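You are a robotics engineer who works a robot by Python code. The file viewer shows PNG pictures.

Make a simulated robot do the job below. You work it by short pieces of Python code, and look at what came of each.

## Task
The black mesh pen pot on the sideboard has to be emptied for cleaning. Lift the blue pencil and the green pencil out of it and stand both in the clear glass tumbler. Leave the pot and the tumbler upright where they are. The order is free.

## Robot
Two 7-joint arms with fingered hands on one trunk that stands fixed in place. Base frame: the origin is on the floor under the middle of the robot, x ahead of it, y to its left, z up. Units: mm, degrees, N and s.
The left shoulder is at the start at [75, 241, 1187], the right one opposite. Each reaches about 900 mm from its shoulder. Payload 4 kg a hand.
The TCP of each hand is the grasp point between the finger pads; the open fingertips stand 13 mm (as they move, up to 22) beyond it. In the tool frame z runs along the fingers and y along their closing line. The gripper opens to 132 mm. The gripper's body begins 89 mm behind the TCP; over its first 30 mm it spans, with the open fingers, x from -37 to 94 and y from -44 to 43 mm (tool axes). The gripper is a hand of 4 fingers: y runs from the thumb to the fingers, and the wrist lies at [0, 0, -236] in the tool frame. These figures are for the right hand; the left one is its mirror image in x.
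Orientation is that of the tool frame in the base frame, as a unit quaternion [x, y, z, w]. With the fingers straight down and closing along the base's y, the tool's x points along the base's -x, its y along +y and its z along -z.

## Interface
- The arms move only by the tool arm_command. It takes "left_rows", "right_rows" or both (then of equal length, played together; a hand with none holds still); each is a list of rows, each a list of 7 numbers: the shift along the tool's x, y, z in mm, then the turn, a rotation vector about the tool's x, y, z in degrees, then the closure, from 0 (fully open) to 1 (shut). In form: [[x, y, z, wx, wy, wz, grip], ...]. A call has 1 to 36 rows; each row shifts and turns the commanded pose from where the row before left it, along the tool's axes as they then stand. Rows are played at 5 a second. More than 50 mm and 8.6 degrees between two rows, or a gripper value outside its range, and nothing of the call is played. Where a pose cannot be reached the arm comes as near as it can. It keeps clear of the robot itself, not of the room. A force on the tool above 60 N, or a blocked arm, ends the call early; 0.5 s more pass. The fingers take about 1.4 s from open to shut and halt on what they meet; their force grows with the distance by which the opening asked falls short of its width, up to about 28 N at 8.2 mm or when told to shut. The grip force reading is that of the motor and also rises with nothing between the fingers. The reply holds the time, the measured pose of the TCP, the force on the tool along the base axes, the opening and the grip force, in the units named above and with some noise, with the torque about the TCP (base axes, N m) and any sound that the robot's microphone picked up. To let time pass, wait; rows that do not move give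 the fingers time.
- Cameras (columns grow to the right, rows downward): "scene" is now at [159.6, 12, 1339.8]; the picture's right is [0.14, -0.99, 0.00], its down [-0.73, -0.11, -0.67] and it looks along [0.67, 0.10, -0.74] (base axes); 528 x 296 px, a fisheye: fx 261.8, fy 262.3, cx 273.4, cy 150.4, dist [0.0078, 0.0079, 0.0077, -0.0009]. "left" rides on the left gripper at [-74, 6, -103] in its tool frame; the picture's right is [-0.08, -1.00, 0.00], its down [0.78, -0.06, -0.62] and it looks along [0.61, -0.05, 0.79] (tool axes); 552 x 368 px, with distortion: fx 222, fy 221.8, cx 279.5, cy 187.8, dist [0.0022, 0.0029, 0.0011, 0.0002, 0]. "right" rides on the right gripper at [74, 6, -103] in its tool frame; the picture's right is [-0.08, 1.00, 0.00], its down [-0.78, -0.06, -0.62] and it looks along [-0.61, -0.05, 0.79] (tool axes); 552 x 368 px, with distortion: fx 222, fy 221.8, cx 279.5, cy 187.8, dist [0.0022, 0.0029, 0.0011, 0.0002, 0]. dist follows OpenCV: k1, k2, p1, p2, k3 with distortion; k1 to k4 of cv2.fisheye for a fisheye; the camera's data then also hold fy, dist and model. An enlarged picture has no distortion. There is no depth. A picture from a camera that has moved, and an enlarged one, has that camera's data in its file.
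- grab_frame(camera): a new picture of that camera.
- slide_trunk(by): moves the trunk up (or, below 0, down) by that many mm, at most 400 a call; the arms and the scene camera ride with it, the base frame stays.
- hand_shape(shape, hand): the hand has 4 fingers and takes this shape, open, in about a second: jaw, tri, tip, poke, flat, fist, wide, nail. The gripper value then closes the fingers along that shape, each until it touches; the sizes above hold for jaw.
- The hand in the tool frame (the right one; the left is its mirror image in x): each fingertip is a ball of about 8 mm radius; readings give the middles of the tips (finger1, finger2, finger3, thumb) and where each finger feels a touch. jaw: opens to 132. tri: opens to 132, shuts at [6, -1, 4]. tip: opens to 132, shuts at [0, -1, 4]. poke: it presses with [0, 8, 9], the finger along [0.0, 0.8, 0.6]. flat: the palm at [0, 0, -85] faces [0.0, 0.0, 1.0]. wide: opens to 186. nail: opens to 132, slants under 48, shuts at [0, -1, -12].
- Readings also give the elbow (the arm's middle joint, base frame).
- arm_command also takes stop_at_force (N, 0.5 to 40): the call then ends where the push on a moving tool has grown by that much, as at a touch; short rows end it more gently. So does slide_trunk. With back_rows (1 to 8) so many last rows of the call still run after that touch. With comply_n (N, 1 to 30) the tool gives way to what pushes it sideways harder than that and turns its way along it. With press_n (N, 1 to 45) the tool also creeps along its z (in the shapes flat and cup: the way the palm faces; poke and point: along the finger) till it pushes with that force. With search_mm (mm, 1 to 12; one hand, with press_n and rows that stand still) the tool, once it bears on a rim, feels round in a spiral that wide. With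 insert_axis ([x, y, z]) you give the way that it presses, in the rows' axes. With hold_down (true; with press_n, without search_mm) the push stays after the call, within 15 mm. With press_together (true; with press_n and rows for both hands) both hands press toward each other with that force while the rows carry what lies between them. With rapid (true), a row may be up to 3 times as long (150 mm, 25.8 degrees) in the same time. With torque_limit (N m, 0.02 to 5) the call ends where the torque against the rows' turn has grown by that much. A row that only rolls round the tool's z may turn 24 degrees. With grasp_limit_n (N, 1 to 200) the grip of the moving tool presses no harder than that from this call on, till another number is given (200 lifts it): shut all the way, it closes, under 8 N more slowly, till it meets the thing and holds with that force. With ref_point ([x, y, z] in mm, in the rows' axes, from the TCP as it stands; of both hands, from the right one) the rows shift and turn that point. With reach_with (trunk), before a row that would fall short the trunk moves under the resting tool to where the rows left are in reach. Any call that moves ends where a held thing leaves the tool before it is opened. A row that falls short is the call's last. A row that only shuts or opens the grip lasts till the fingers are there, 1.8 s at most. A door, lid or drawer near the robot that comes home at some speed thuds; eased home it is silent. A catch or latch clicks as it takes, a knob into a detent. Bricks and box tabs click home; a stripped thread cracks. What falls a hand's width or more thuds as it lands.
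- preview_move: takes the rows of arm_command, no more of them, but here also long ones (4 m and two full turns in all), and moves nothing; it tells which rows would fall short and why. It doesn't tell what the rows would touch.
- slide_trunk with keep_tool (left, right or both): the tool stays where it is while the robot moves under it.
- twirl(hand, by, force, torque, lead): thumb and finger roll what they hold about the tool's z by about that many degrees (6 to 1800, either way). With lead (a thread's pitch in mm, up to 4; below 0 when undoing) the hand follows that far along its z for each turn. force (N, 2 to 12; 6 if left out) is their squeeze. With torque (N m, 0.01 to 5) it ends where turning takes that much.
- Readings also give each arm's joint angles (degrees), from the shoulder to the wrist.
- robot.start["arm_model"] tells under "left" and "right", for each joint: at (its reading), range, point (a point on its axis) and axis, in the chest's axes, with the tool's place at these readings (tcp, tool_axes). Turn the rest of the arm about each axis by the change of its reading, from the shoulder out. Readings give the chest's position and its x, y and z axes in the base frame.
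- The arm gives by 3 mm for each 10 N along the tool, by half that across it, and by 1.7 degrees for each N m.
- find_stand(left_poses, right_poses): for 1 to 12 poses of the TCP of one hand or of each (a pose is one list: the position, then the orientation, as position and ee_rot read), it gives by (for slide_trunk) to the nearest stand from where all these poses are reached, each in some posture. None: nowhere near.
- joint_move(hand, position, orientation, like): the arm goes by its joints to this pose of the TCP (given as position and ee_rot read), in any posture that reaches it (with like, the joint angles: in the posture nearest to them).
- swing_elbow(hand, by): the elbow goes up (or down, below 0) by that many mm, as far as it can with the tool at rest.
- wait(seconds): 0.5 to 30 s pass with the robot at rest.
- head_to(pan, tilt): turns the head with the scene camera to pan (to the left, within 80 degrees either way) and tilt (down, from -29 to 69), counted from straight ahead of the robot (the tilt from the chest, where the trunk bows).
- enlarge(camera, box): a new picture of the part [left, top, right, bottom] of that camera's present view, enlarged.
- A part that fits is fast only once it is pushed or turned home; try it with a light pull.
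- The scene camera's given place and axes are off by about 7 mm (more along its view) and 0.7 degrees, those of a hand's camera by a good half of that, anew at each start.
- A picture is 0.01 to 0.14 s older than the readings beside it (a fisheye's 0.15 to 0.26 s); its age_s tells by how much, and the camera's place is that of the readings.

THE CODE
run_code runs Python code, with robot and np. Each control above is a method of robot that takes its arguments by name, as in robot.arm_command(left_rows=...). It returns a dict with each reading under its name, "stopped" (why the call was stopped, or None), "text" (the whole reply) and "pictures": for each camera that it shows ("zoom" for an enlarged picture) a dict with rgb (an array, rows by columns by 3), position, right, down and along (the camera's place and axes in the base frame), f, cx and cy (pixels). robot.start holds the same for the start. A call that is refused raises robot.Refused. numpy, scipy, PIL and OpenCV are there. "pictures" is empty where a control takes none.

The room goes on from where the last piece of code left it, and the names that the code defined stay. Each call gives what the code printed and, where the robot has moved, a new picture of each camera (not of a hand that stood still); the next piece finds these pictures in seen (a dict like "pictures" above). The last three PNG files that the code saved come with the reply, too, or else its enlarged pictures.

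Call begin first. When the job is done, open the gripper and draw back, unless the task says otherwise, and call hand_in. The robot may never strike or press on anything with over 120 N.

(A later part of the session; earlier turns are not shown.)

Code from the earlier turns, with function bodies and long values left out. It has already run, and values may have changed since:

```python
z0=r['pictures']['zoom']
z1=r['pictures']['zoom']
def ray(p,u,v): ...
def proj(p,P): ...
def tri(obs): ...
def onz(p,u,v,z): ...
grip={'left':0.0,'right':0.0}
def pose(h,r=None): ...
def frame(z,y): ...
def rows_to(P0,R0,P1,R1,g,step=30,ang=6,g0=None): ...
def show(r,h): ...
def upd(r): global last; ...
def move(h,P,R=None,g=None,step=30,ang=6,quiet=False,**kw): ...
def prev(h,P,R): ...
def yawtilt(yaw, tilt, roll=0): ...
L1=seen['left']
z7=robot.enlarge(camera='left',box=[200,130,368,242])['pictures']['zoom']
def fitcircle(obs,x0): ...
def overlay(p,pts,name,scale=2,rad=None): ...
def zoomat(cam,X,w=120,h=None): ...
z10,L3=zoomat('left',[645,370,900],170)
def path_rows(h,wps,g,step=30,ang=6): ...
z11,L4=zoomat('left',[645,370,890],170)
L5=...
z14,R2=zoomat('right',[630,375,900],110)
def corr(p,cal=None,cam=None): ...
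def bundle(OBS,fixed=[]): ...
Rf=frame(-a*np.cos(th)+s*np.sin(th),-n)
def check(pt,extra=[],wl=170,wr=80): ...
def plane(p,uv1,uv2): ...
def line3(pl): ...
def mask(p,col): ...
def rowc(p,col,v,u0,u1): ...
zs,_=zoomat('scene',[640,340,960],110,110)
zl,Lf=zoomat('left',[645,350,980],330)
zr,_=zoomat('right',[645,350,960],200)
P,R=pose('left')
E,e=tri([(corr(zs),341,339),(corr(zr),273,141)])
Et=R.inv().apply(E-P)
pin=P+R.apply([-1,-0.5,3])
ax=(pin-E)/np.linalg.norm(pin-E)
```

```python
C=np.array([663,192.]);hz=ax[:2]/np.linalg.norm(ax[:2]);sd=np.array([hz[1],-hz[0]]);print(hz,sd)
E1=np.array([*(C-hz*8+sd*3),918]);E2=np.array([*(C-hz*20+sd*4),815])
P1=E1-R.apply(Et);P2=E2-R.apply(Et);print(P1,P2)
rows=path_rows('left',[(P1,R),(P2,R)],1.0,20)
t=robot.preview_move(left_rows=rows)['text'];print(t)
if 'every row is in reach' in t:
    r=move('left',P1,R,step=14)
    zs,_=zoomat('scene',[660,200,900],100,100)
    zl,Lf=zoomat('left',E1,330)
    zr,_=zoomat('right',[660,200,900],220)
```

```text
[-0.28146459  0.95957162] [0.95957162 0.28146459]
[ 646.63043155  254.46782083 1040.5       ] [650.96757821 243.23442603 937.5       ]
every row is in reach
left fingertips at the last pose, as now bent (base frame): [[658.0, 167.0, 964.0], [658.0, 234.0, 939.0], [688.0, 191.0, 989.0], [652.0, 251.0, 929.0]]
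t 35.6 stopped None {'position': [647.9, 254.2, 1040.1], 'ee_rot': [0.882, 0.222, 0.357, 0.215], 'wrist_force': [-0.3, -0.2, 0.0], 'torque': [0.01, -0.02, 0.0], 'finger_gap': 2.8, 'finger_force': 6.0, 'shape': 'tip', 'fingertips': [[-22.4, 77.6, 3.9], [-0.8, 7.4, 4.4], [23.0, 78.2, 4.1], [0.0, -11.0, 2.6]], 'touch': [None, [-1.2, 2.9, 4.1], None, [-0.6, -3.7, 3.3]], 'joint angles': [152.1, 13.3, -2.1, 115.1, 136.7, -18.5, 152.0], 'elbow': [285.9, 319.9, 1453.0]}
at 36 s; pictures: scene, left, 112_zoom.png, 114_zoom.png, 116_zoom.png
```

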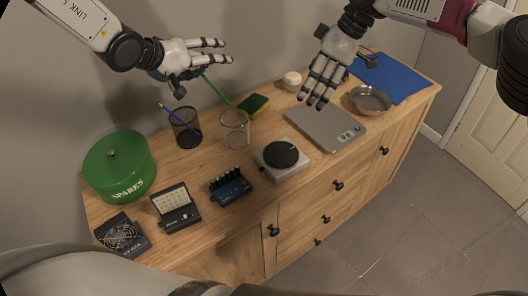

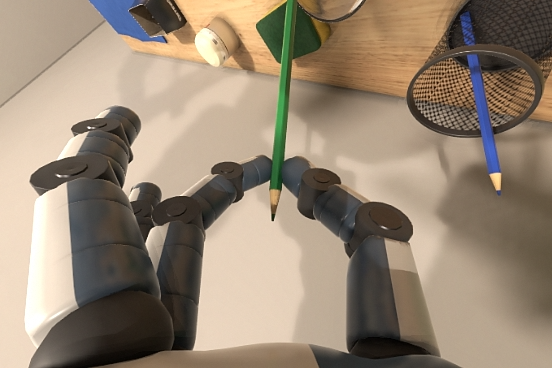

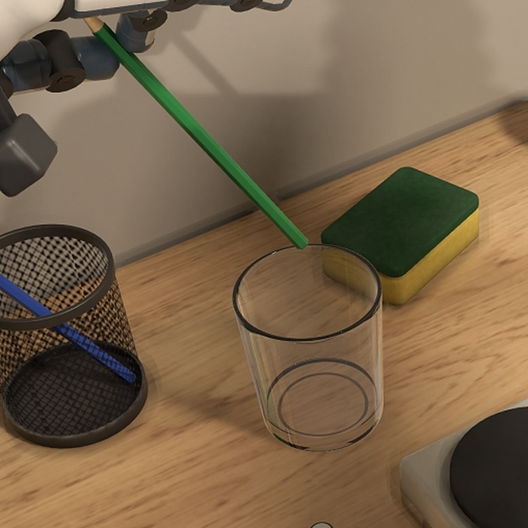

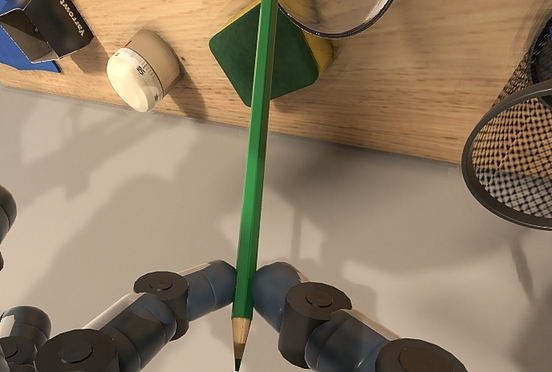

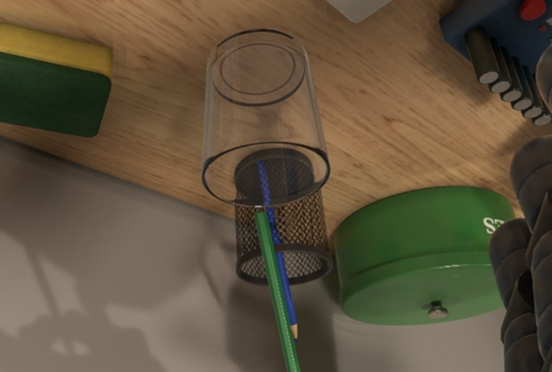

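```python
P,R=pose('left')
E,e=tri([(corr(zs),303,244),(corr(zr),261,212)]);print(E,e,R.inv().apply(E-P))
print('glass rim',fitcircle([(corr(zs),[(233,296),(382,288),(308,244),(305,341),(255,258),(360,325)]),(corr(zr),[(202,178),(330,170),(265,144),(268,208),(222,154),(310,196)])],[670,191,884,40]))
print('floor ring',fitcircle([(corr(zs),[(278,403),(367,400),(322,372),(322,434)]),(corr(zr),[(222,70),(295,67),(258,43),(259,93)])],[670,191,800,30]))
if np.linalg.norm(E[:2]-E1[:2])<6:
    r=move('left',P2+[0,0,12],R,step=8,stop_at_force=2)
    zs,_=zoomat('scene',[660,200,865],80,80)
    zr,_=zoomat('right',[660,200,860],180)
```

```text
[668.7 193.2 916.2] [1.6, 1.6] [-85.90845714 -12.26449551 109.42654679]
glass rim (array([663.1, 193. , 891.6,  39.8]), array([-0.6,  0.1, -0.8,  0.3,  1.3,  1.4,  0.1, -0.3, -1.6,  0. ,  0.3,
       -0.4]))
floor ring (array([663.2, 192.9, 804.8,  25.6]), array([ 1.5, -0.5,  1.3, -1.3, -1.3,  0.9,  1.1, -1.7]))
at 36 s; pictures: none, as the robot has not moved
```

```python
def endfit(obs,pl):
    A=np.zeros((3,3));b=np.zeros(3)
    for p,u,v in obs:
        o,d=ray(corr(p),u,v);M=np.eye(3)-np.outer(d,d);A+=M;b+=M@o
    N,c=pl;A+=2*np.outer(N,N);b+=2*N*c
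    X=np.linalg.solve(A,b);return X
pl=plane(zl,rowc(zl,'g',125,230,290)[:2],rowc(zl,'g',300,220,270)[:2]);print(pl[0]@E-pl[1])
E=endfit([(zs,303,244),(zr,261,212)],pl);Et=R.inv().apply(E-P);print(E,Et)
pin=P+R.apply([-1,-0.5,3]);ax=(pin-E)/np.linalg.norm(pin-E);print(ax,np.linalg.norm(pin-E))
C=np.array([663,193.]);hz=ax[:2]/np.linalg.norm(ax[:2]);sd=np.array([hz[1],-hz[0]])
E2=np.array([*(C-hz*19+sd*4),815]);P2=E2-R.apply(Et);print(E2,P2)
r=move('left',P2+[0,0,14],R,step=8,stop_at_force=2)
zs,_=zoomat('scene',[660,200,865],80,80)
zr,_=zoomat('right',[660,200,860],180)
```

```text
-8.407727828778718
[667.57096311 187.79327469 920.3107309 ] [-87.38909685  -5.949555   107.11684038]
[-0.13488243  0.48452818  0.86431428] 135.39974208226607
[671.94892127 175.76872587 815.        ] [652.27795816 242.17545118 934.7892691 ]
t 39.8 stopped None {'position': [652.2, 242.0, 949.6], 'ee_rot': [0.881, 0.221, 0.357, 0.217], 'wrist_force': [0.5, 1.5, -1.0], 'torque': [0.04, -0.02, 0.0], 'finger_gap': 2.7, 'finger_force': 2.9, 'shape': 'tip', 'fingertips': [[-23.6, 85.3, 0.2], [0.1, 9.4, 5.7], [22.2, 85.3, -0.1], [0.0, -11.0, 2.6]], 'touch': [None, [-1.9, 3.0, 4.1], None, [-0.9, -3.9, 3.0]], 'joint angles': [137.7, 7.6, -3.6, 112.5, 145.6, -31.4, 146.8], 'elbow': [346.0, 289.3, 1392.1]}
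at 40 s; pictures: scene, left, 120_zoom.png, 122_zoom.png
```

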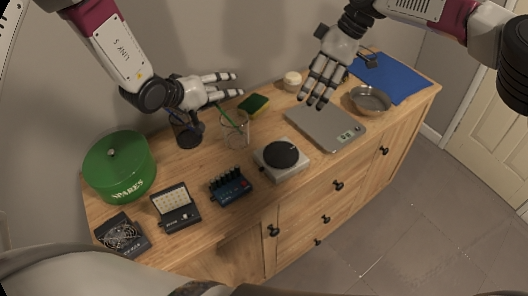

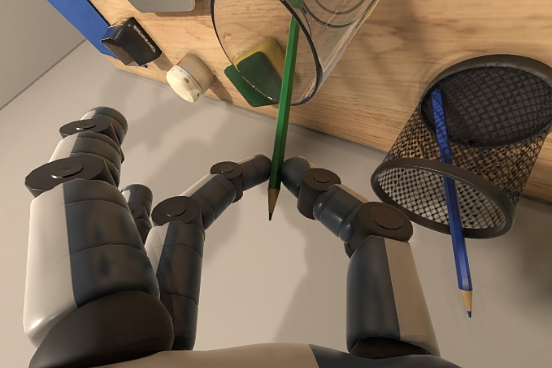

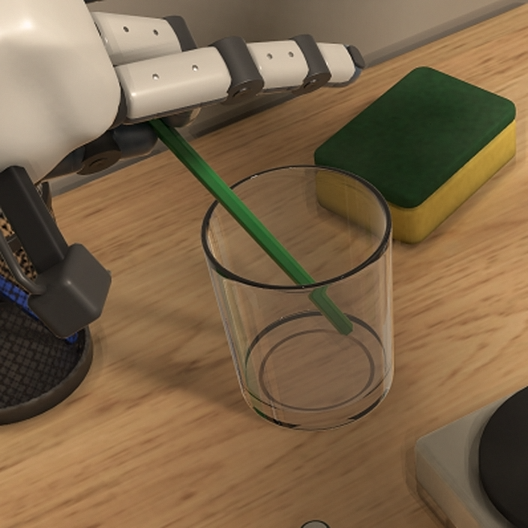

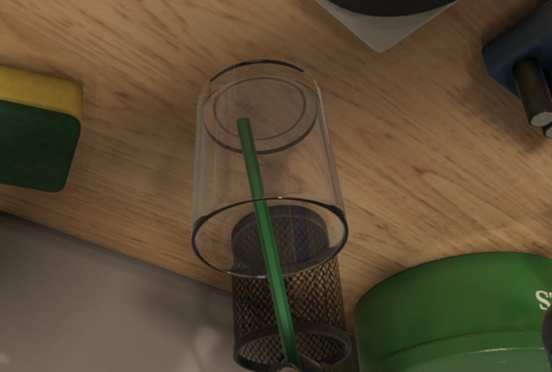

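```python
P,R=pose('left')
print(tri([(corr(zs),347,331),(corr(zr),243,119)]))
r=move('left',P+[0,-3,-15],R,step=3,stop_at_force=2)
zs,_=zoomat('scene',[660,200,865],80,80)
zr,_=zoomat('right',[660,200,860],180)
```

```text
(array([672.4, 180.2, 821.6]), [0.6, 0.6])
t 41.5 stopped None {'position': [651.6, 240.1, 933.8], 'ee_rot': [0.882, 0.22, 0.357, 0.217], 'wrist_force': [0.9, -0.6, 0.0], 'torque': [-0.02, -0.01, -0.02], 'finger_gap': 1.8, 'finger_force': 2.8, 'shape': 'tip', 'fingertips': [[-23.0, 89.8, -2.7], [0.1, 9.4, 5.7], [23.5, 91.3, -2.7], [0.0, -11.0, 2.6]], 'touch': [None, [-2.0, 4.2, 4.5], None, [-0.7, -4.5, 2.7]], 'joint angles': [135.5, 5.9, -4.4, 112.1, 146.1, -33.7, 147.7], 'elbow': [356.9, 279.5, 1381.2]}
at 41 s; pictures: scene, left, 126_zoom.png, 128_zoom.png
```

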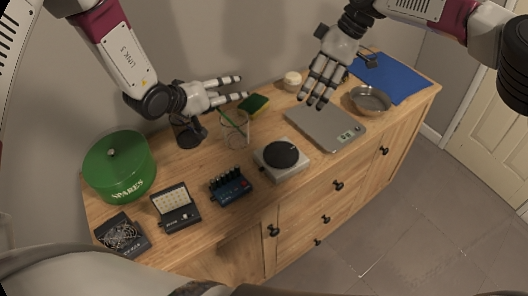

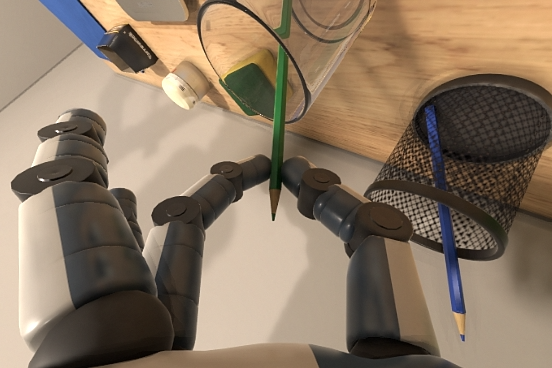

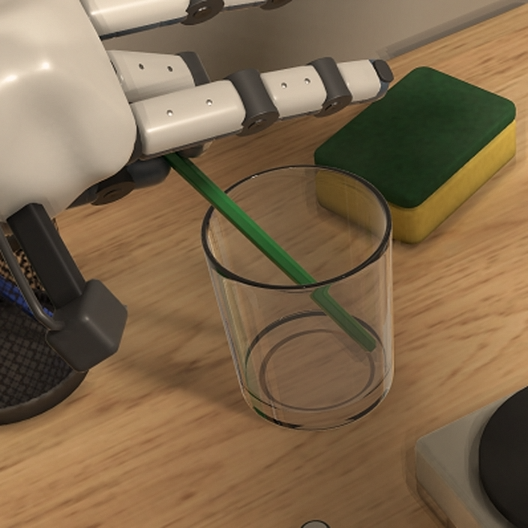

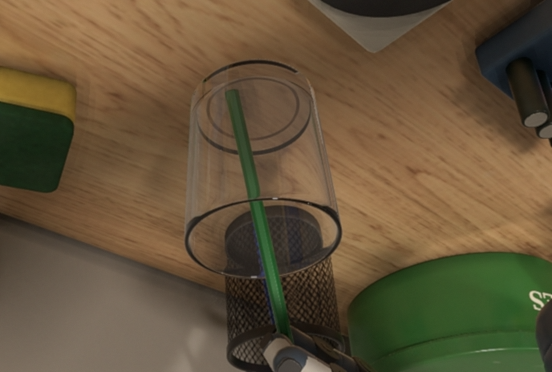

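```python
print(tri([(corr(zs),371,348),(corr(zr),231,91)]))
Prel,Rrel=pose('left')
r=upd(robot.arm_command(left_rows=[[0,0,0,0,0,0,0.9],[0,0,0,0,0,0,0.8],[0,0,0,0,0,0,0.72],[0,0,0,0,0,0,0.72]]));grip['left']=0.72;show(r,'left')
zl,Lf=zoomat('left',Prel+[0,-20,-30],330)
r=upd(robot.arm_command(left_rows=[[0,0,-10,0,0,0,0.72]]*7));show(r,'left')
zs,_=zoomat('scene',[660,200,865],90,90)
zr,_=zoomat('right',[660,200,870],200)
```

```text
(array([676.1, 170.8, 808.8]), [0.1, 0.1])
t 43.6 stopped None {'position': [651.4, 240.1, 933.6], 'ee_rot': [0.881, 0.221, 0.357, 0.217], 'wrist_force': [-0.1, 0.1, 0.2], 'mean force': [-0.14, 0.05, 0.2], 'torque': [-0.01, -0.01, 0.02], 'finger_gap': 37.1, 'finger_force': 0.0, 'shape': 'tip', 'fingertips': [[-22.7, 102.6, -12.4], [0.0, 26.2, 5.2], [22.8, 103.1, -11.5], [-0.6, -29.0, 4.1]], 'joint angles': [135.5, 5.9, -4.4, 112.0, 146.2, -33.7, 147.7], 'elbow': [354.9, 277.0, 1381.5]}
t 45.5 stopped None {'position': [600.7, 254.6, 979.9], 'ee_rot': [0.882, 0.22, 0.357, 0.217], 'wrist_force': [-0.9, -0.7, 0.4], 'torque': [0.01, -0.02, -0.01], 'finger_gap': 37.6, 'finger_force': 0.0, 'shape': 'tip', 'fingertips': [[-22.7, 102.6, -12.4], [0.0, 26.2, 5.2], [22.8, 103.1, -11.5], [-0.6, -29.0, 4.1]], 'joint angles': [146.4, 8.2, -7.2, 124.1, 144.1, -34.8, 145.6], 'elbow': [313.1, 294.8, 1428.4]}
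at 45 s; pictures: scene, left, 132_zoom.png, 135_zoom.png, 137_zoom.png
```

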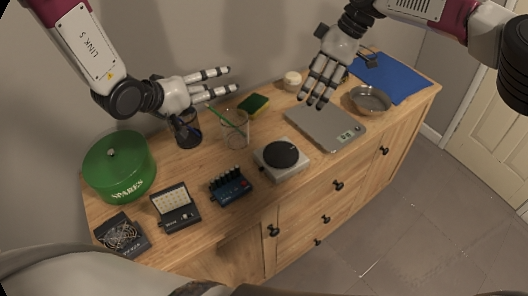

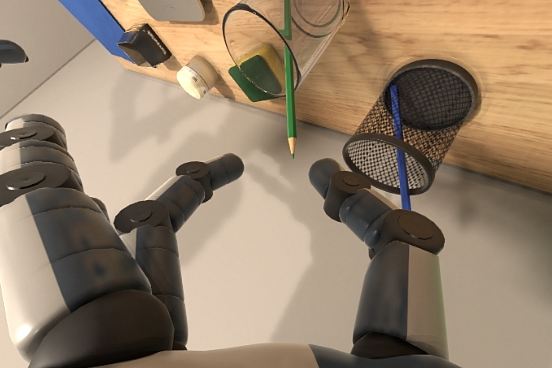

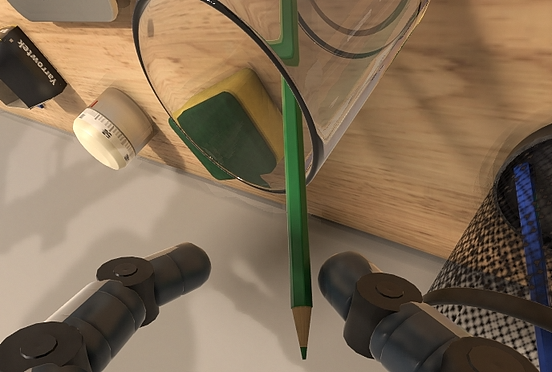

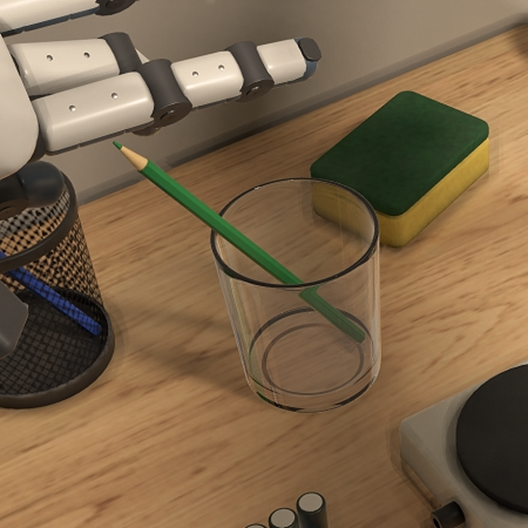

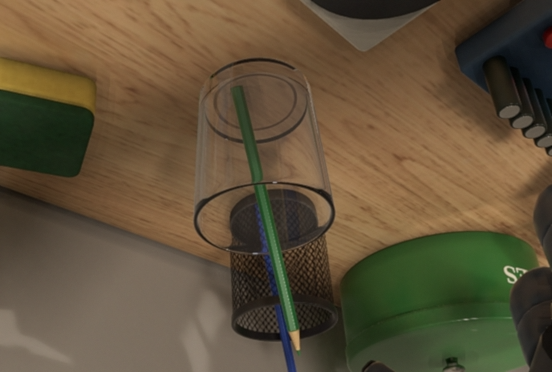

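```python
G2t,e=tri([(corr(zs),113,142),(corr(zr),298,352)]);G2b,e2=tri([(corr(zs),362,339),(corr(zr),237,87)]);print(G2t,e,G2b,e2)
r=move('left',[588,400,968],Rf,step=16)
zs,_=zoomat('scene',[645,360,880],70,70)
zl,Lf=zoomat('left',[645,365,890],260)
zr,_=zoomat('right',[645,360,885],130)
```

```text
[649.  266.5 945.1] [0.2, 0.2] [675.1 170.1 810.5] [0.3, 0.3]
t 48.0 stopped None {'position': [587.3, 399.4, 967.5], 'ee_rot': [0.883, 0.221, 0.356, 0.212], 'wrist_force': [0.0, 0.0, 0.1], 'torque': [-0.01, -0.01, 0.02], 'finger_gap': 37.6, 'finger_force': 0.0, 'shape': 'tip', 'fingertips': [[-22.7, 102.6, -12.4], [0.0, 26.2, 5.2], [22.8, 103.1, -11.5], [-0.6, -29.0, 4.1]], 'joint angles': [149.8, 31.6, -18.1, 115.3, 114.2, -27.7, 150.9], 'elbow': [266.1, 430.6, 1401.6]}
at 48 s; pictures: scene, left, 141_zoom.png, 143_zoom.png, 145_zoom.png
```

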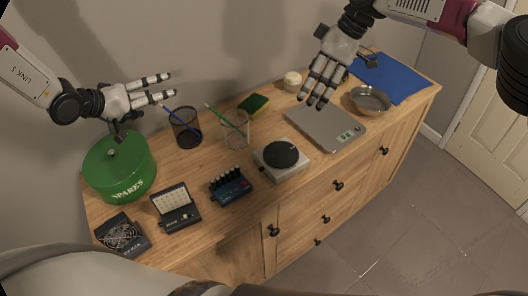

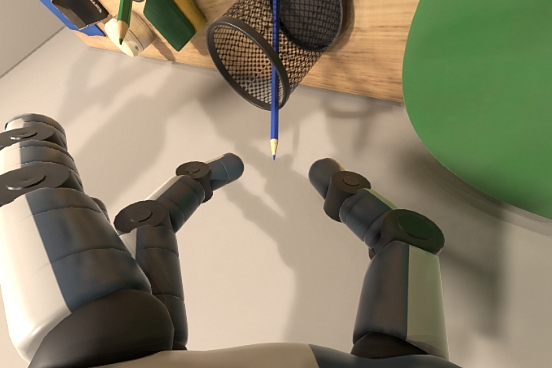

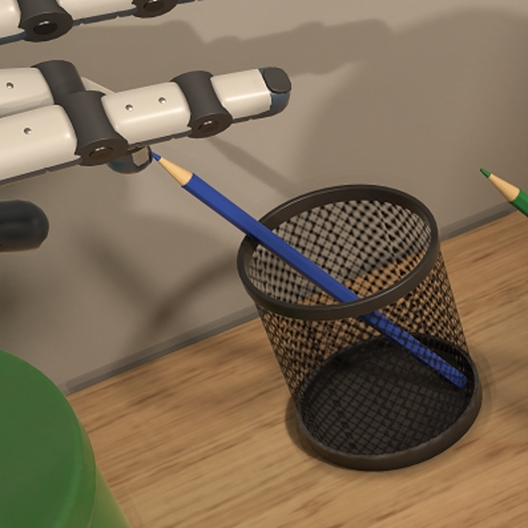

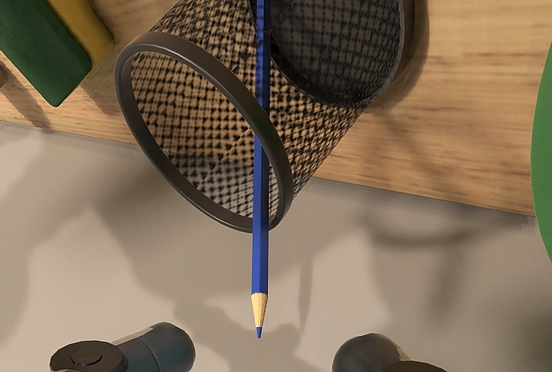

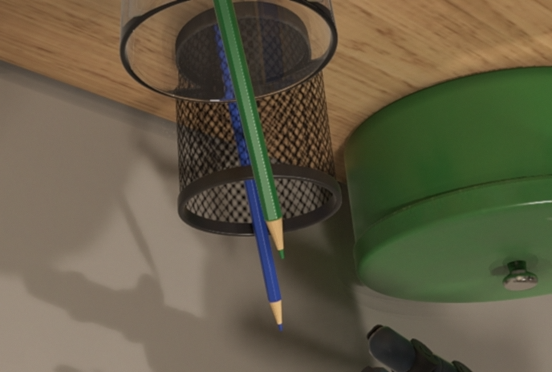

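```python
Bt,e=tri([(corr(zs),149,151),(corr(zl),258.5,338),(corr(zr),281,332)]);print(Bt,e)
pl=plane(zl,(263,15),(259.5,285))
Bb=endfit([(zs,464,384),(zr,218,28)],pl);print(Bb)
ab=(Bt-Bb);print(np.linalg.norm(ab));ab/=np.linalg.norm(ab);print(ab)
Bg=Bt-ab*32
print('axis in tool',Rf.inv().apply(ab))
Pg=Bg-Rf.apply([0,-0.8,4.2]);print(Bg,Pg)
r=move('left',Pg-Rf.apply([0,0,25]),Rf,g=0.75,step=12,ang=3,quiet=True)
r=move('left',Pg,Rf,step=5,ang=3,stop_at_force=3)
zl,zr=check(Bg,[Bt])
```

```text
[643.3 401.  944.9] [1.3, 0.8, 0.9]
[665.17909315 308.69708212 807.58953895]
166.89124027120798
[-0.13109791  0.55307227  0.82275415]
axis in tool [ 0.65442435 -0.04108046 -0.75501071]
[647.49513319 383.30168721 918.5718671 ] [644.64618285 383.57546934 921.748111  ]
t 51.1 stopped None {'position': [645.1, 383.6, 923.2], 'ee_rot': [0.883, 0.22, 0.357, 0.212], 'wrist_force': [0.2, 0.4, 0.2], 'torque': [0.04, 0.0, -0.04], 'finger_gap': 32.2, 'finger_force': 0.0, 'shape': 'tip', 'fingertips': [[-22.7, 99.2, -9.4], [0.1, 25.4, 5.4], [23.0, 101.5, -9.7], [-0.1, -25.9, 4.1]], 'joint angles': [135.5, 29.4, -9.0, 103.3, 118.4, -27.2, 152.1], 'elbow': [322.2, 412.5, 1357.0]}
pt in tool [-1.1 -1.6  4.8]
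at 51 s; pictures: scene, left, o1.png, o2.png
```

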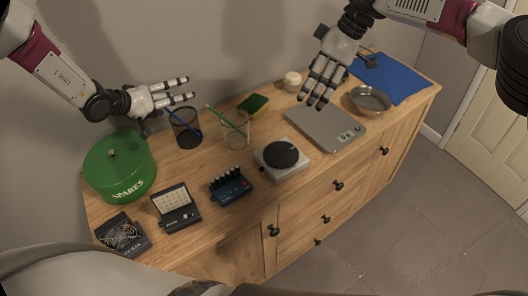

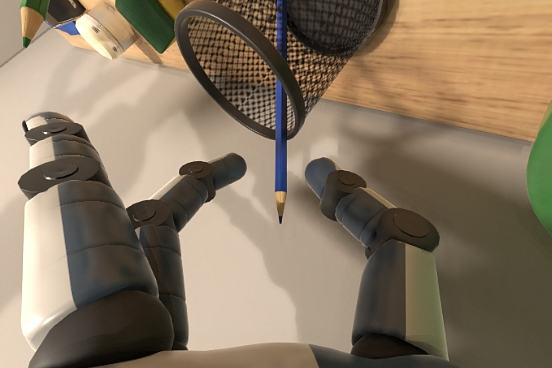

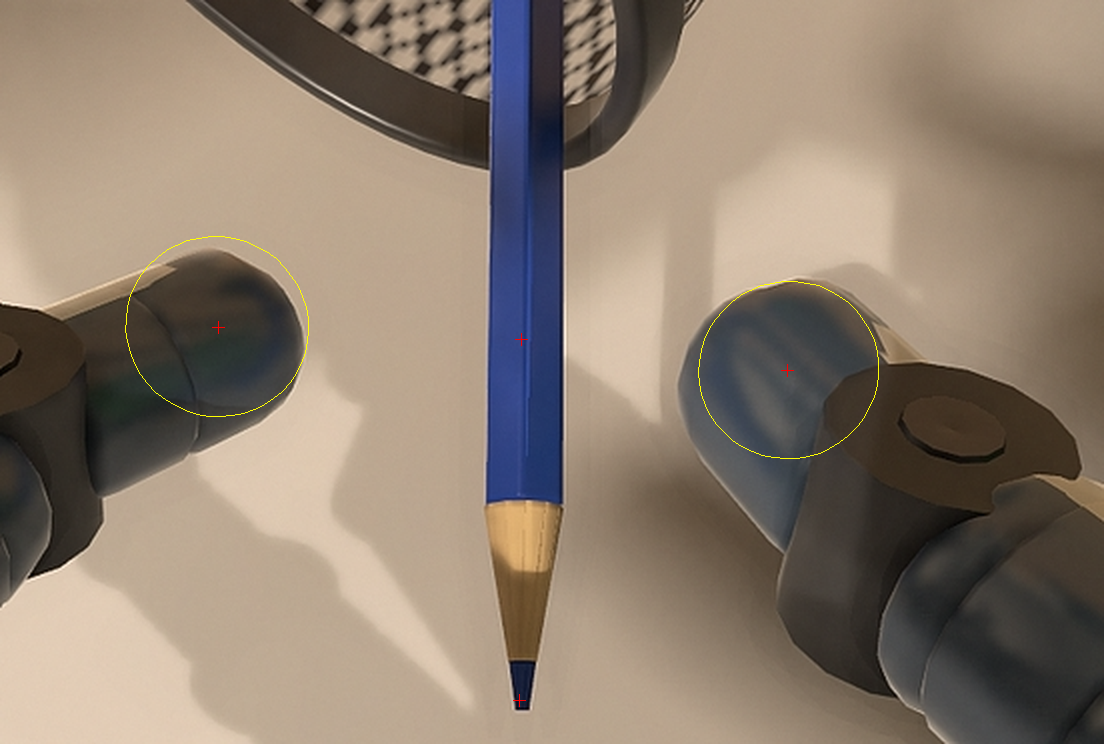

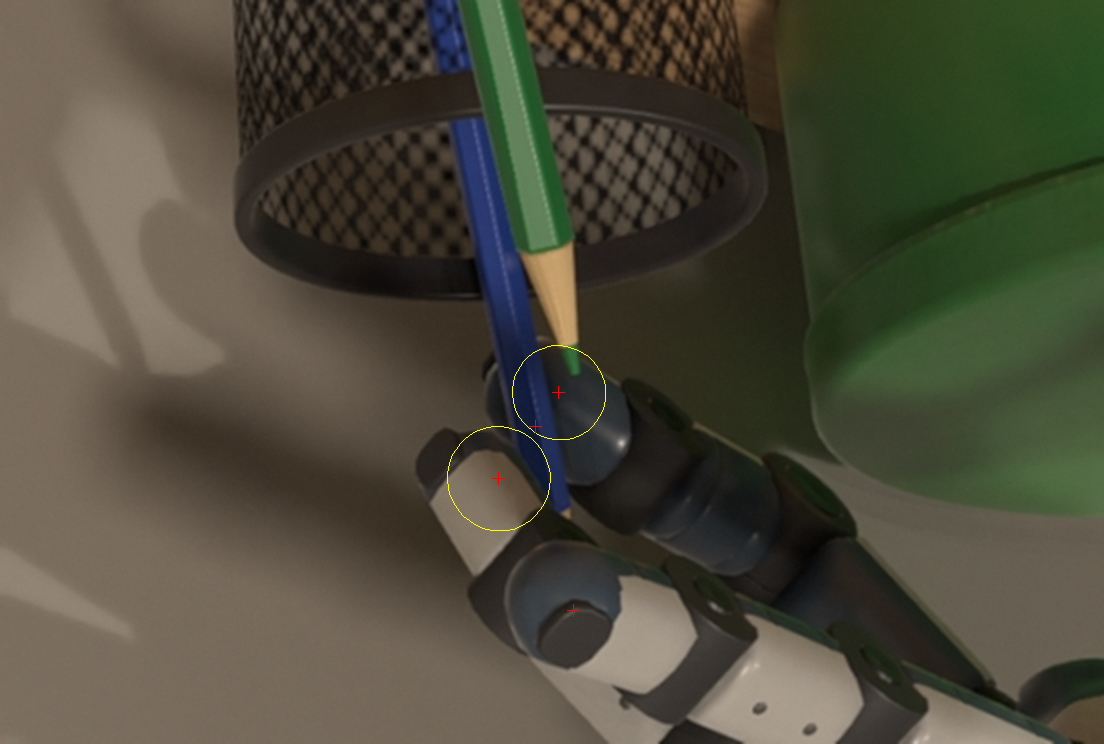

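```python
r=upd(robot.arm_command(left_rows=[[-0.4,-1.0,-0.3,0,0,0,0.8],[-0.4,-0.8,-0.3,0,0,0,0.85],[0,0,0,0,0,0,0.85],[0,0,0,0,0,0,0.85]]));show(r,'left')
r=upd(robot.arm_command(left_rows=[[0,0,0,0,0,0,1.0]]*4,grasp_limit_n=6));grip['left']=1.0;show(r,'left')
zl,zr=check(Bg,[Bt])
```

```text
t 52.6 stopped None {'position': [644.1, 385.7, 921.6], 'ee_rot': [0.883, 0.221, 0.357, 0.212], 'wrist_force': [0.8, -0.6, -0.8], 'mean force': [-0.06, -0.13, -0.05], 'torque': [0.04, -0.02, -0.02], 'finger_gap': 18.4, 'finger_force': 0.1, 'shape': 'tip', 'fingertips': [[-23.5, 102.8, -11.0], [0.7, 16.8, 4.7], [22.5, 100.8, -11.1], [0.3, -19.8, 4.2]], 'joint angles': [135.5, 29.5, -9.1, 103.4, 118.5, -27.4, 152.0], 'elbow': [322.2, 412.5, 1357.0]}
t 54.5 stopped None {'position': [644.1, 385.6, 921.6], 'ee_rot': [0.883, 0.221, 0.357, 0.212], 'wrist_force': [0.2, -0.1, -0.5], 'mean force': [0.03, 0.06, 0.0], 'torque': [0.01, 0.03, -0.01], 'finger_gap': 0.0, 'finger_force': 5.9, 'shape': 'tip', 'fingertips': [[-22.6, 85.6, 0.5], [0.0, 5.2, 5.8], [23.3, 86.4, 0.1], [0.1, -6.9, 3.9]], 'joint angles': [135.5, 29.5, -9.1, 103.4, 118.5, -27.4, 152.0], 'elbow': [322.2, 412.5, 1357.0]}
pt in tool [-0.7  1.1  4.9]
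at 55 s; pictures: scene, left, o1.png, o2.png
```

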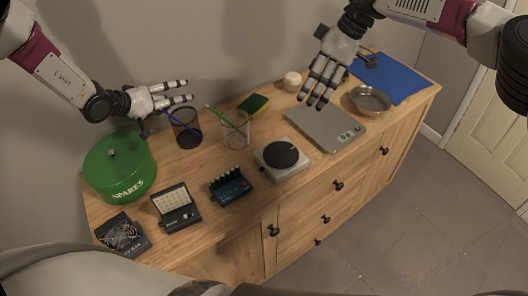

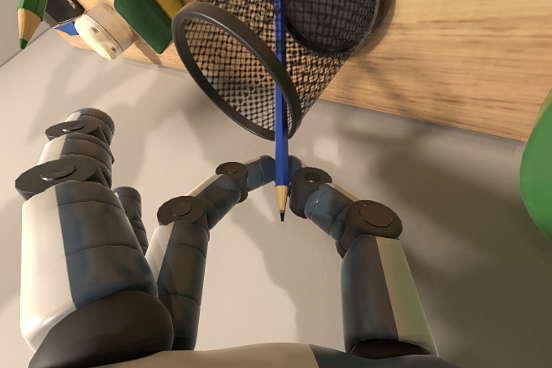

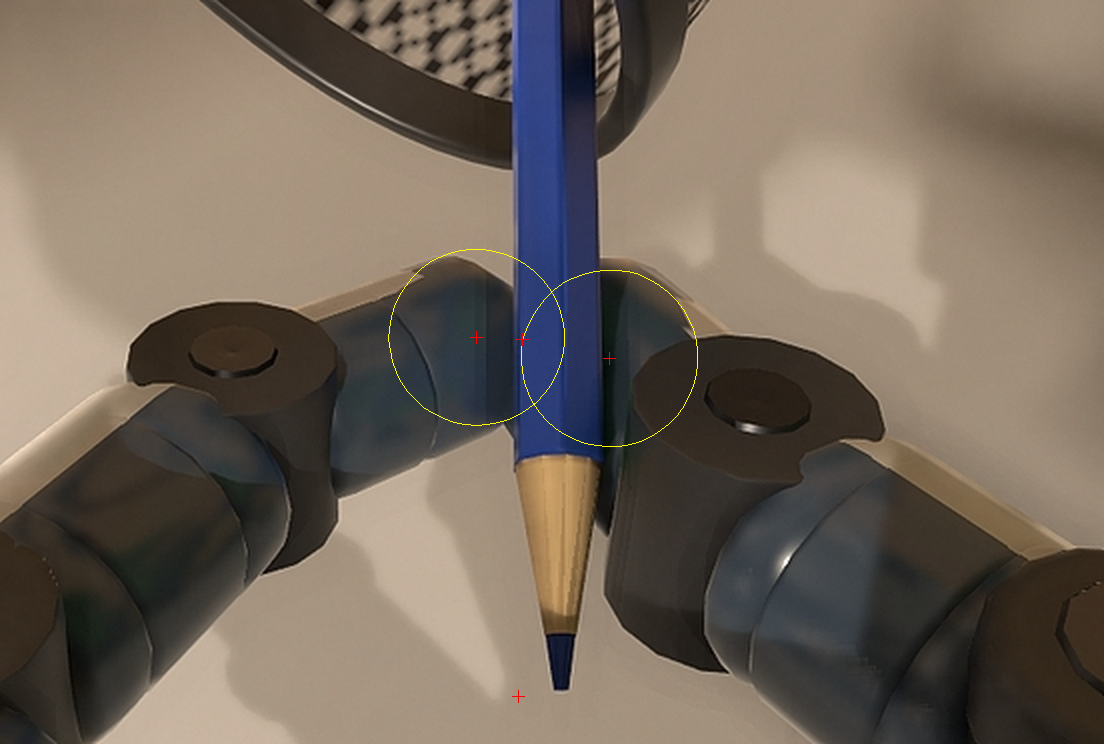

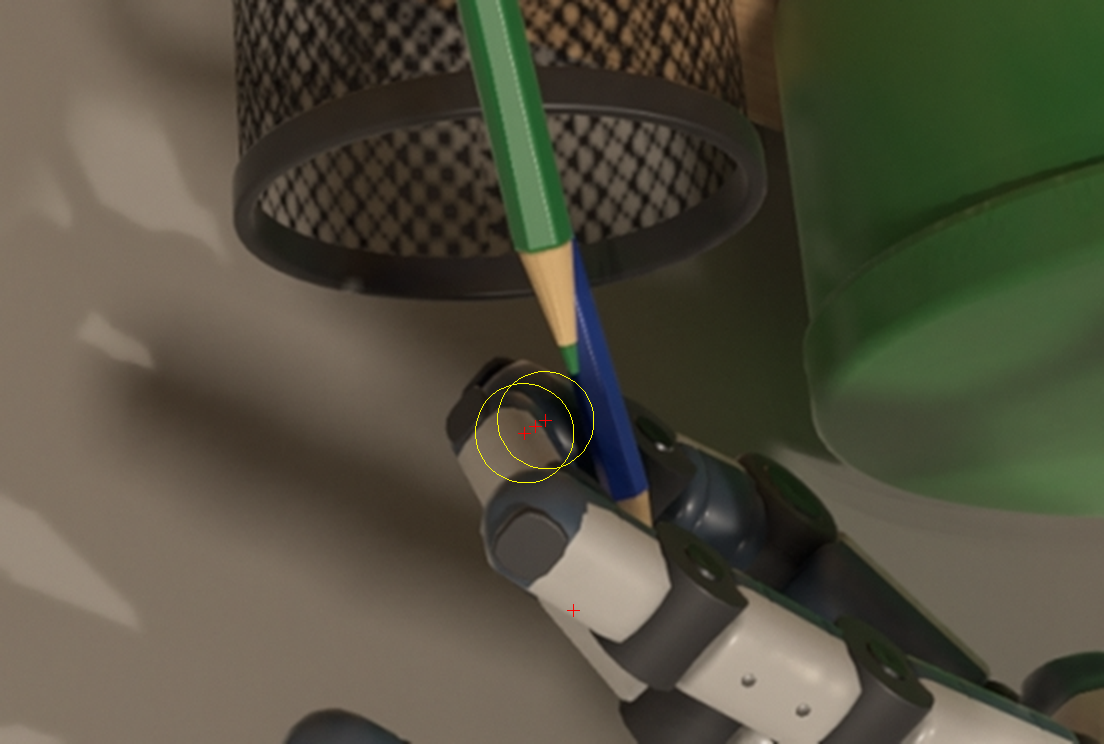

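```python
r=upd(robot.arm_command(left_rows=[[0,0,0,0,0,0,0.9],[0,0,0,0,0,0,0.8],[0,0,0,0,0,0,0.75],[0,0,0,0,0,0,0.75]]));grip['left']=0.75
r=upd(robot.arm_command(left_rows=[[0,0,-10,0,0,0,0.75]]*5));show(r,'left')
prev('right',[715,10,990],yawtilt(98,30))
r=move('right',[715,10,990],yawtilt(98,30),step=15,ang=3)
zs,_=zoomat('scene',[645,360,880],70,70)
zl,Lf=zoomat('left',[645,365,890],260)
zr,_=zoomat('right',[635,370,890],120)
```

```text
t 58.2 stopped None {'position': [605.7, 396.3, 953.0], 'ee_rot': [0.883, 0.22, 0.357, 0.212], 'wrist_force': [0.0, 0.0, 0.0], 'torque': [-0.02, 0.03, 0.0], 'finger_gap': 33.4, 'finger_force': 0.0, 'shape': 'tip', 'fingertips': [[-22.5, 102.7, -12.9], [-0.5, 24.5, 4.3], [22.6, 97.2, -8.6], [0.6, -25.8, 4.5]], 'joint angles': [145.4, 31.0, -15.1, 111.4, 115.2, -27.5, 151.8], 'elbow': [287.3, 424.7, 1388.3]}
right hand would fall short: row 2 (row 2: joint 7 at its end (1 is at the shoulder); short by 6.0 mm and 1.0 degrees; the last pose is in reach with the trunk moved by -150.0 mm; with reach_with the robot looks for a place from which the rows are in reach)
right fingertips at the last pose, as now bent (base frame): [[644.0, -16.0, 972.0], [641.0, 4.0, 984.0], [638.0, 23.0, 995.0], [789.0, 24.0, 985.0]]
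t 59.5 stopped None {'position': [710.2, 8.7, 991.7], 'ee_rot': [0.726, -0.64, -0.188, -0.168], 'wrist_force': [-0.2, 0.1, -0.1], 'torque': [0.01, 0.03, 0.01], 'finger_gap': 131.7, 'finger_force': 0.0, 'shape': 'jaw', 'fingertips': [[22.5, 73.7, 5.1], [0.7, 74.1, 4.9], [-23.1, 73.5, 4.8], [-0.3, -75.4, 3.6]], 'joint angles': [98.6, -5.0, 72.3, 14.9, -43.1, -82.7, -170.3], 'elbow': [414.7, -181.8, 1197.1]}
at 59 s; pictures: scene, right, left, 166_zoom.png, 168_zoom.png, 170_zoom.png
```

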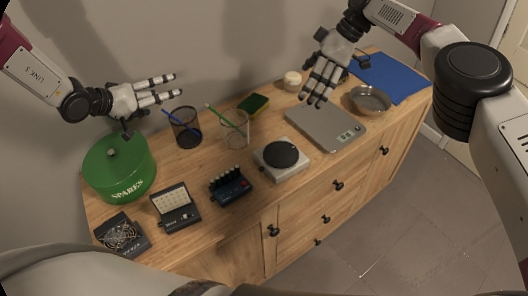

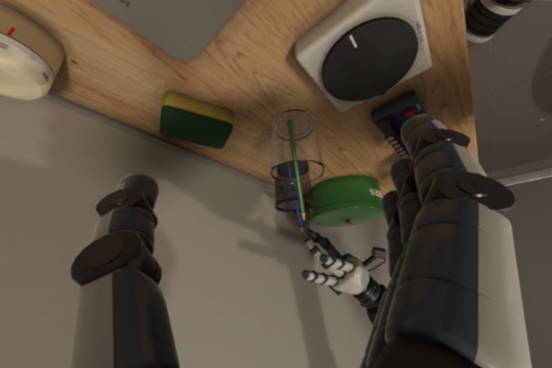

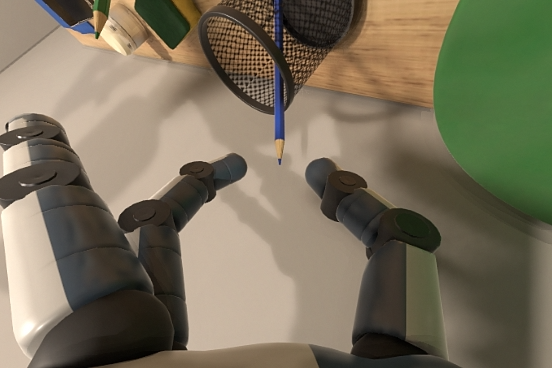

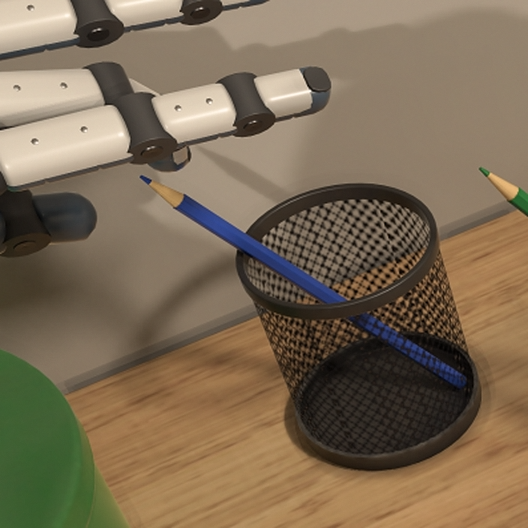

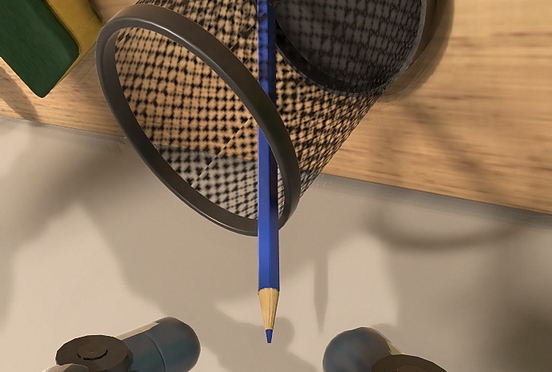

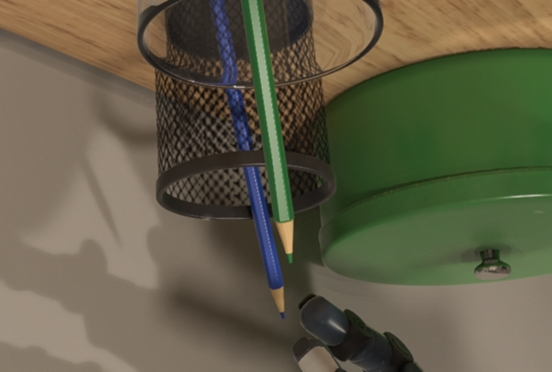

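```python
Bt,e=tri([(corr(zs),140,177),(corr(zl),269.5,343),(corr(zr),283,319)]);print(Bt,e)
Bc,e=tri([(corr(zs),180,203),(corr(zl),268.5,289),(corr(zr),277,288)]);print(Bc,e,np.linalg.norm(Bt-Bc))
pl=plane(zl,(266,15),(268.5,280))
Bb=endfit([(zs,464,384),(zr,212,-20)],pl);print(Bb)
at,ab=line3([pl,plane(zr,(238,120),(277,285))]);print(ab,at(807),at(920))
# scale cue in the tool frame
P,R=pose('left');q=corr(zl)
camT=dict(position=R.inv().apply(q['position']-P),right=R.inv().apply(q['right']),down=R.inv().apply(q['down']),along=R.inv().apply(q['along']))
def scale_cue(mark_uv,mark_tool,base_uv,tip_uv,axis_t,L):
    c=dict(camT,f=222*552/170*2,cx=0,cy=0);u,v=proj(c,mark_tool)[0];c['cx']=mark_uv[0]-u;c['cy']=mark_uv[1]-v
    o,d1=ray(c,*base_uv);_,d2=ray(c,*tip_uv)
    t=np.linalg.lstsq(np.stack([-d1,d2],1),np.array(axis_t)*L,rcond=None)[0]
    B=o+d1*t[0];st=np.array([0.766,0,0.643]);return B.round(1),round(float((B-[0,0,4.5])@st),1)
for L in (17,18):
    print(L,'green held',scale_cue((520,343),[-0.5,-0.7,2.4],(521,458),(522,663),[0.65,-0.02,-0.76],L),
      'blue before',scale_cue((524,345),[-1.1,-1.6,4.8],(524,502),(522,710),[0.654,-0.04,-0.755],L),
      'green first',scale_cue((519,339),[0.8,2.3,5],(553,479),(555,679),[0.66,-0.06,-0.745],L))
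```

```text
[628.4 399.  941.9] [1.2, 0.7, 1.3]
[631.5 388.9 927.8] [1.2, 0.8, 0.5] 17.61902380950776
[664.70479043 307.92997566 803.5500203 ]
[-0.23057994  0.52888281  0.81677161] [665.36035238 310.07803796 807.        ] [633.45971777 383.24874717 920.        ]
17 green held (array([ 4.3, -1.1, -7.8]), -4.6) blue before (array([ 4.8, -1.9, -9.9]), -5.6) green first (array([ 7.4, -1.2, -6.4]), -1.3)
18 green held (array([ 8.6, -1.5, -2.2]), 2.3) blue before (array([ 9.2, -2.4, -4.5]), 1.3) green first (array([11.9, -1.6, -0.7]), 5.8)
at 59 s; pictures: none, as the robot has not moved
```

```python
ab=(Bt-at(807));ab/=np.linalg.norm(ab);print(ab,Rf.inv().apply(ab))
Bg=Bt-ab*32
Pg=Bg-Rf.apply([0.6,-1.0,4.8]);print(Bg,Pg)
r=move('left',Pg-Rf.apply([0,0,20]),Rf,g=0.8,step=10,ang=3,quiet=True)
r=move('left',Pg,Rf,step=5,ang=3,stop_at_force=3)
zl,zr=check(Bg,[Bt])
```

```text
[-0.22299614  0.53650068  0.81390401] [ 0.5810914  -0.05403832 -0.81204227]
[635.53587644 381.83197824 915.85507158] [631.91079782 381.75097547 919.20950799]
t 61.7 stopped None {'position': [631.4, 383.3, 920.3], 'ee_rot': [0.883, 0.22, 0.357, 0.212], 'wrist_force': [0.0, 0.7, 0.4], 'torque': [-0.01, -0.03, -0.03], 'finger_gap': 25.8, 'finger_force': 0.0, 'shape': 'tip', 'fingertips': [[-23.5, 101.8, -11.7], [0.3, 20.6, 5.2], [23.4, 102.7, -12.5], [0.3, -23.3, 4.1]], 'joint angles': [136.3, 29.4, -10.3, 106.0, 120.6, -29.0, 149.3], 'elbow': [319.9, 413.8, 1358.5]}
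pt in tool [-0.5 -0.2  6.2]
at 62 s; pictures: scene, left, o1.png, o2.png
```

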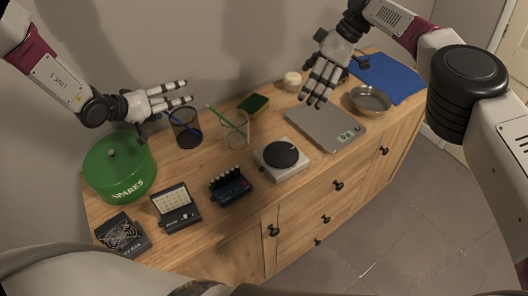

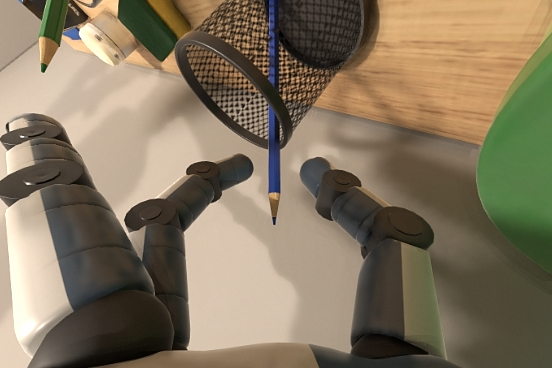

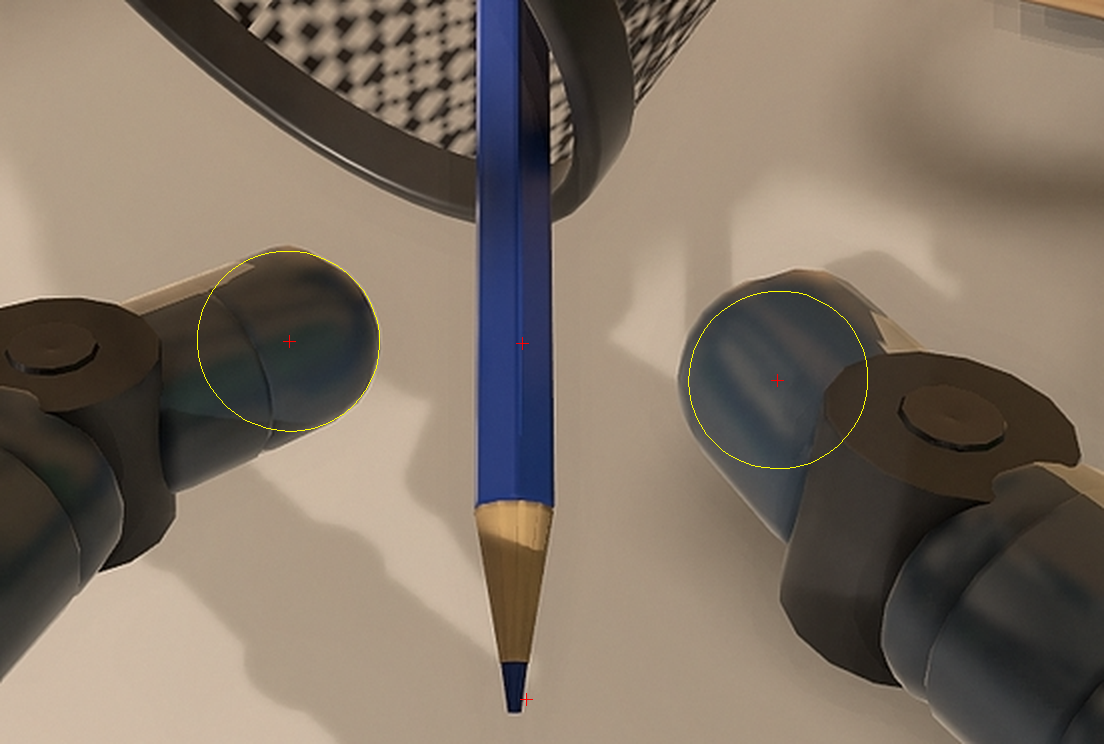

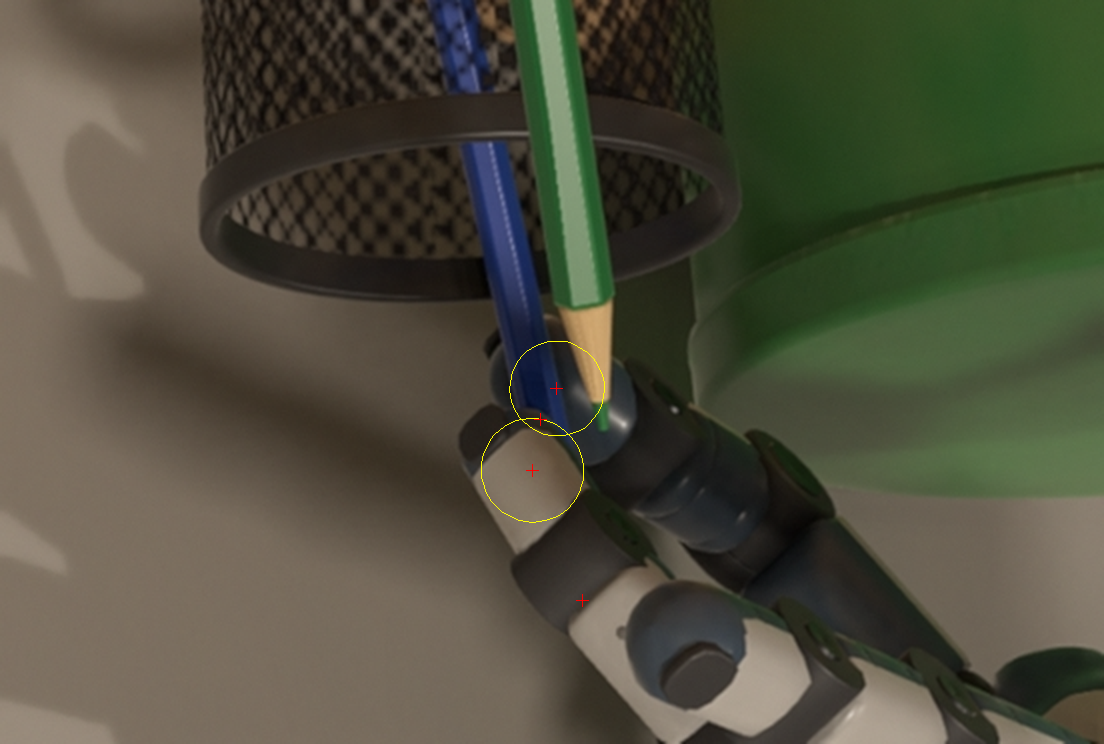

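```python
print(scale_cue((522,343),[-0.5,-0.2,6.2],(514,502),(514,712),Rf.inv().apply(ab),17.6))
r=upd(robot.arm_command(left_rows=[[-1.0,1.0,-0.7,0,0,0,0.8],[-1.0,0.8,-0.7,0,0,0,0.8],[0,0,0,0,0,0,0.84],[0,0,0,0,0,0,0.87],[0,0,0,0,0,0,0.87]]));grip['left']=0.87;show(r,'left')
zl,zr=check(Bg,[Bt])
```

```text
(array([ 6.2, -0. , -8.2]), -3.4)
t 63.7 stopped None {'position': [629.8, 381.0, 920.6], 'ee_rot': [0.883, 0.219, 0.357, 0.213], 'wrist_force': [1.1, 0.2, 0.0], 'mean force': [0.05, -0.11, 0.39], 'torque': [-0.02, 0.03, -0.01], 'finger_gap': 17.6, 'finger_force': 0.0, 'shape': 'tip', 'fingertips': [[-23.2, 100.7, -9.1], [-0.2, 17.4, 6.2], [23.1, 95.5, -7.2], [0.5, -18.3, 2.8]], 'joint angles': [136.7, 29.0, -10.5, 106.8, 121.5, -29.3, 148.6], 'elbow': [318.5, 412.1, 1359.7]}
pt in tool [ 1.6 -1.9  7.1]
at 64 s; pictures: scene, left, o1.png, o2.png
```

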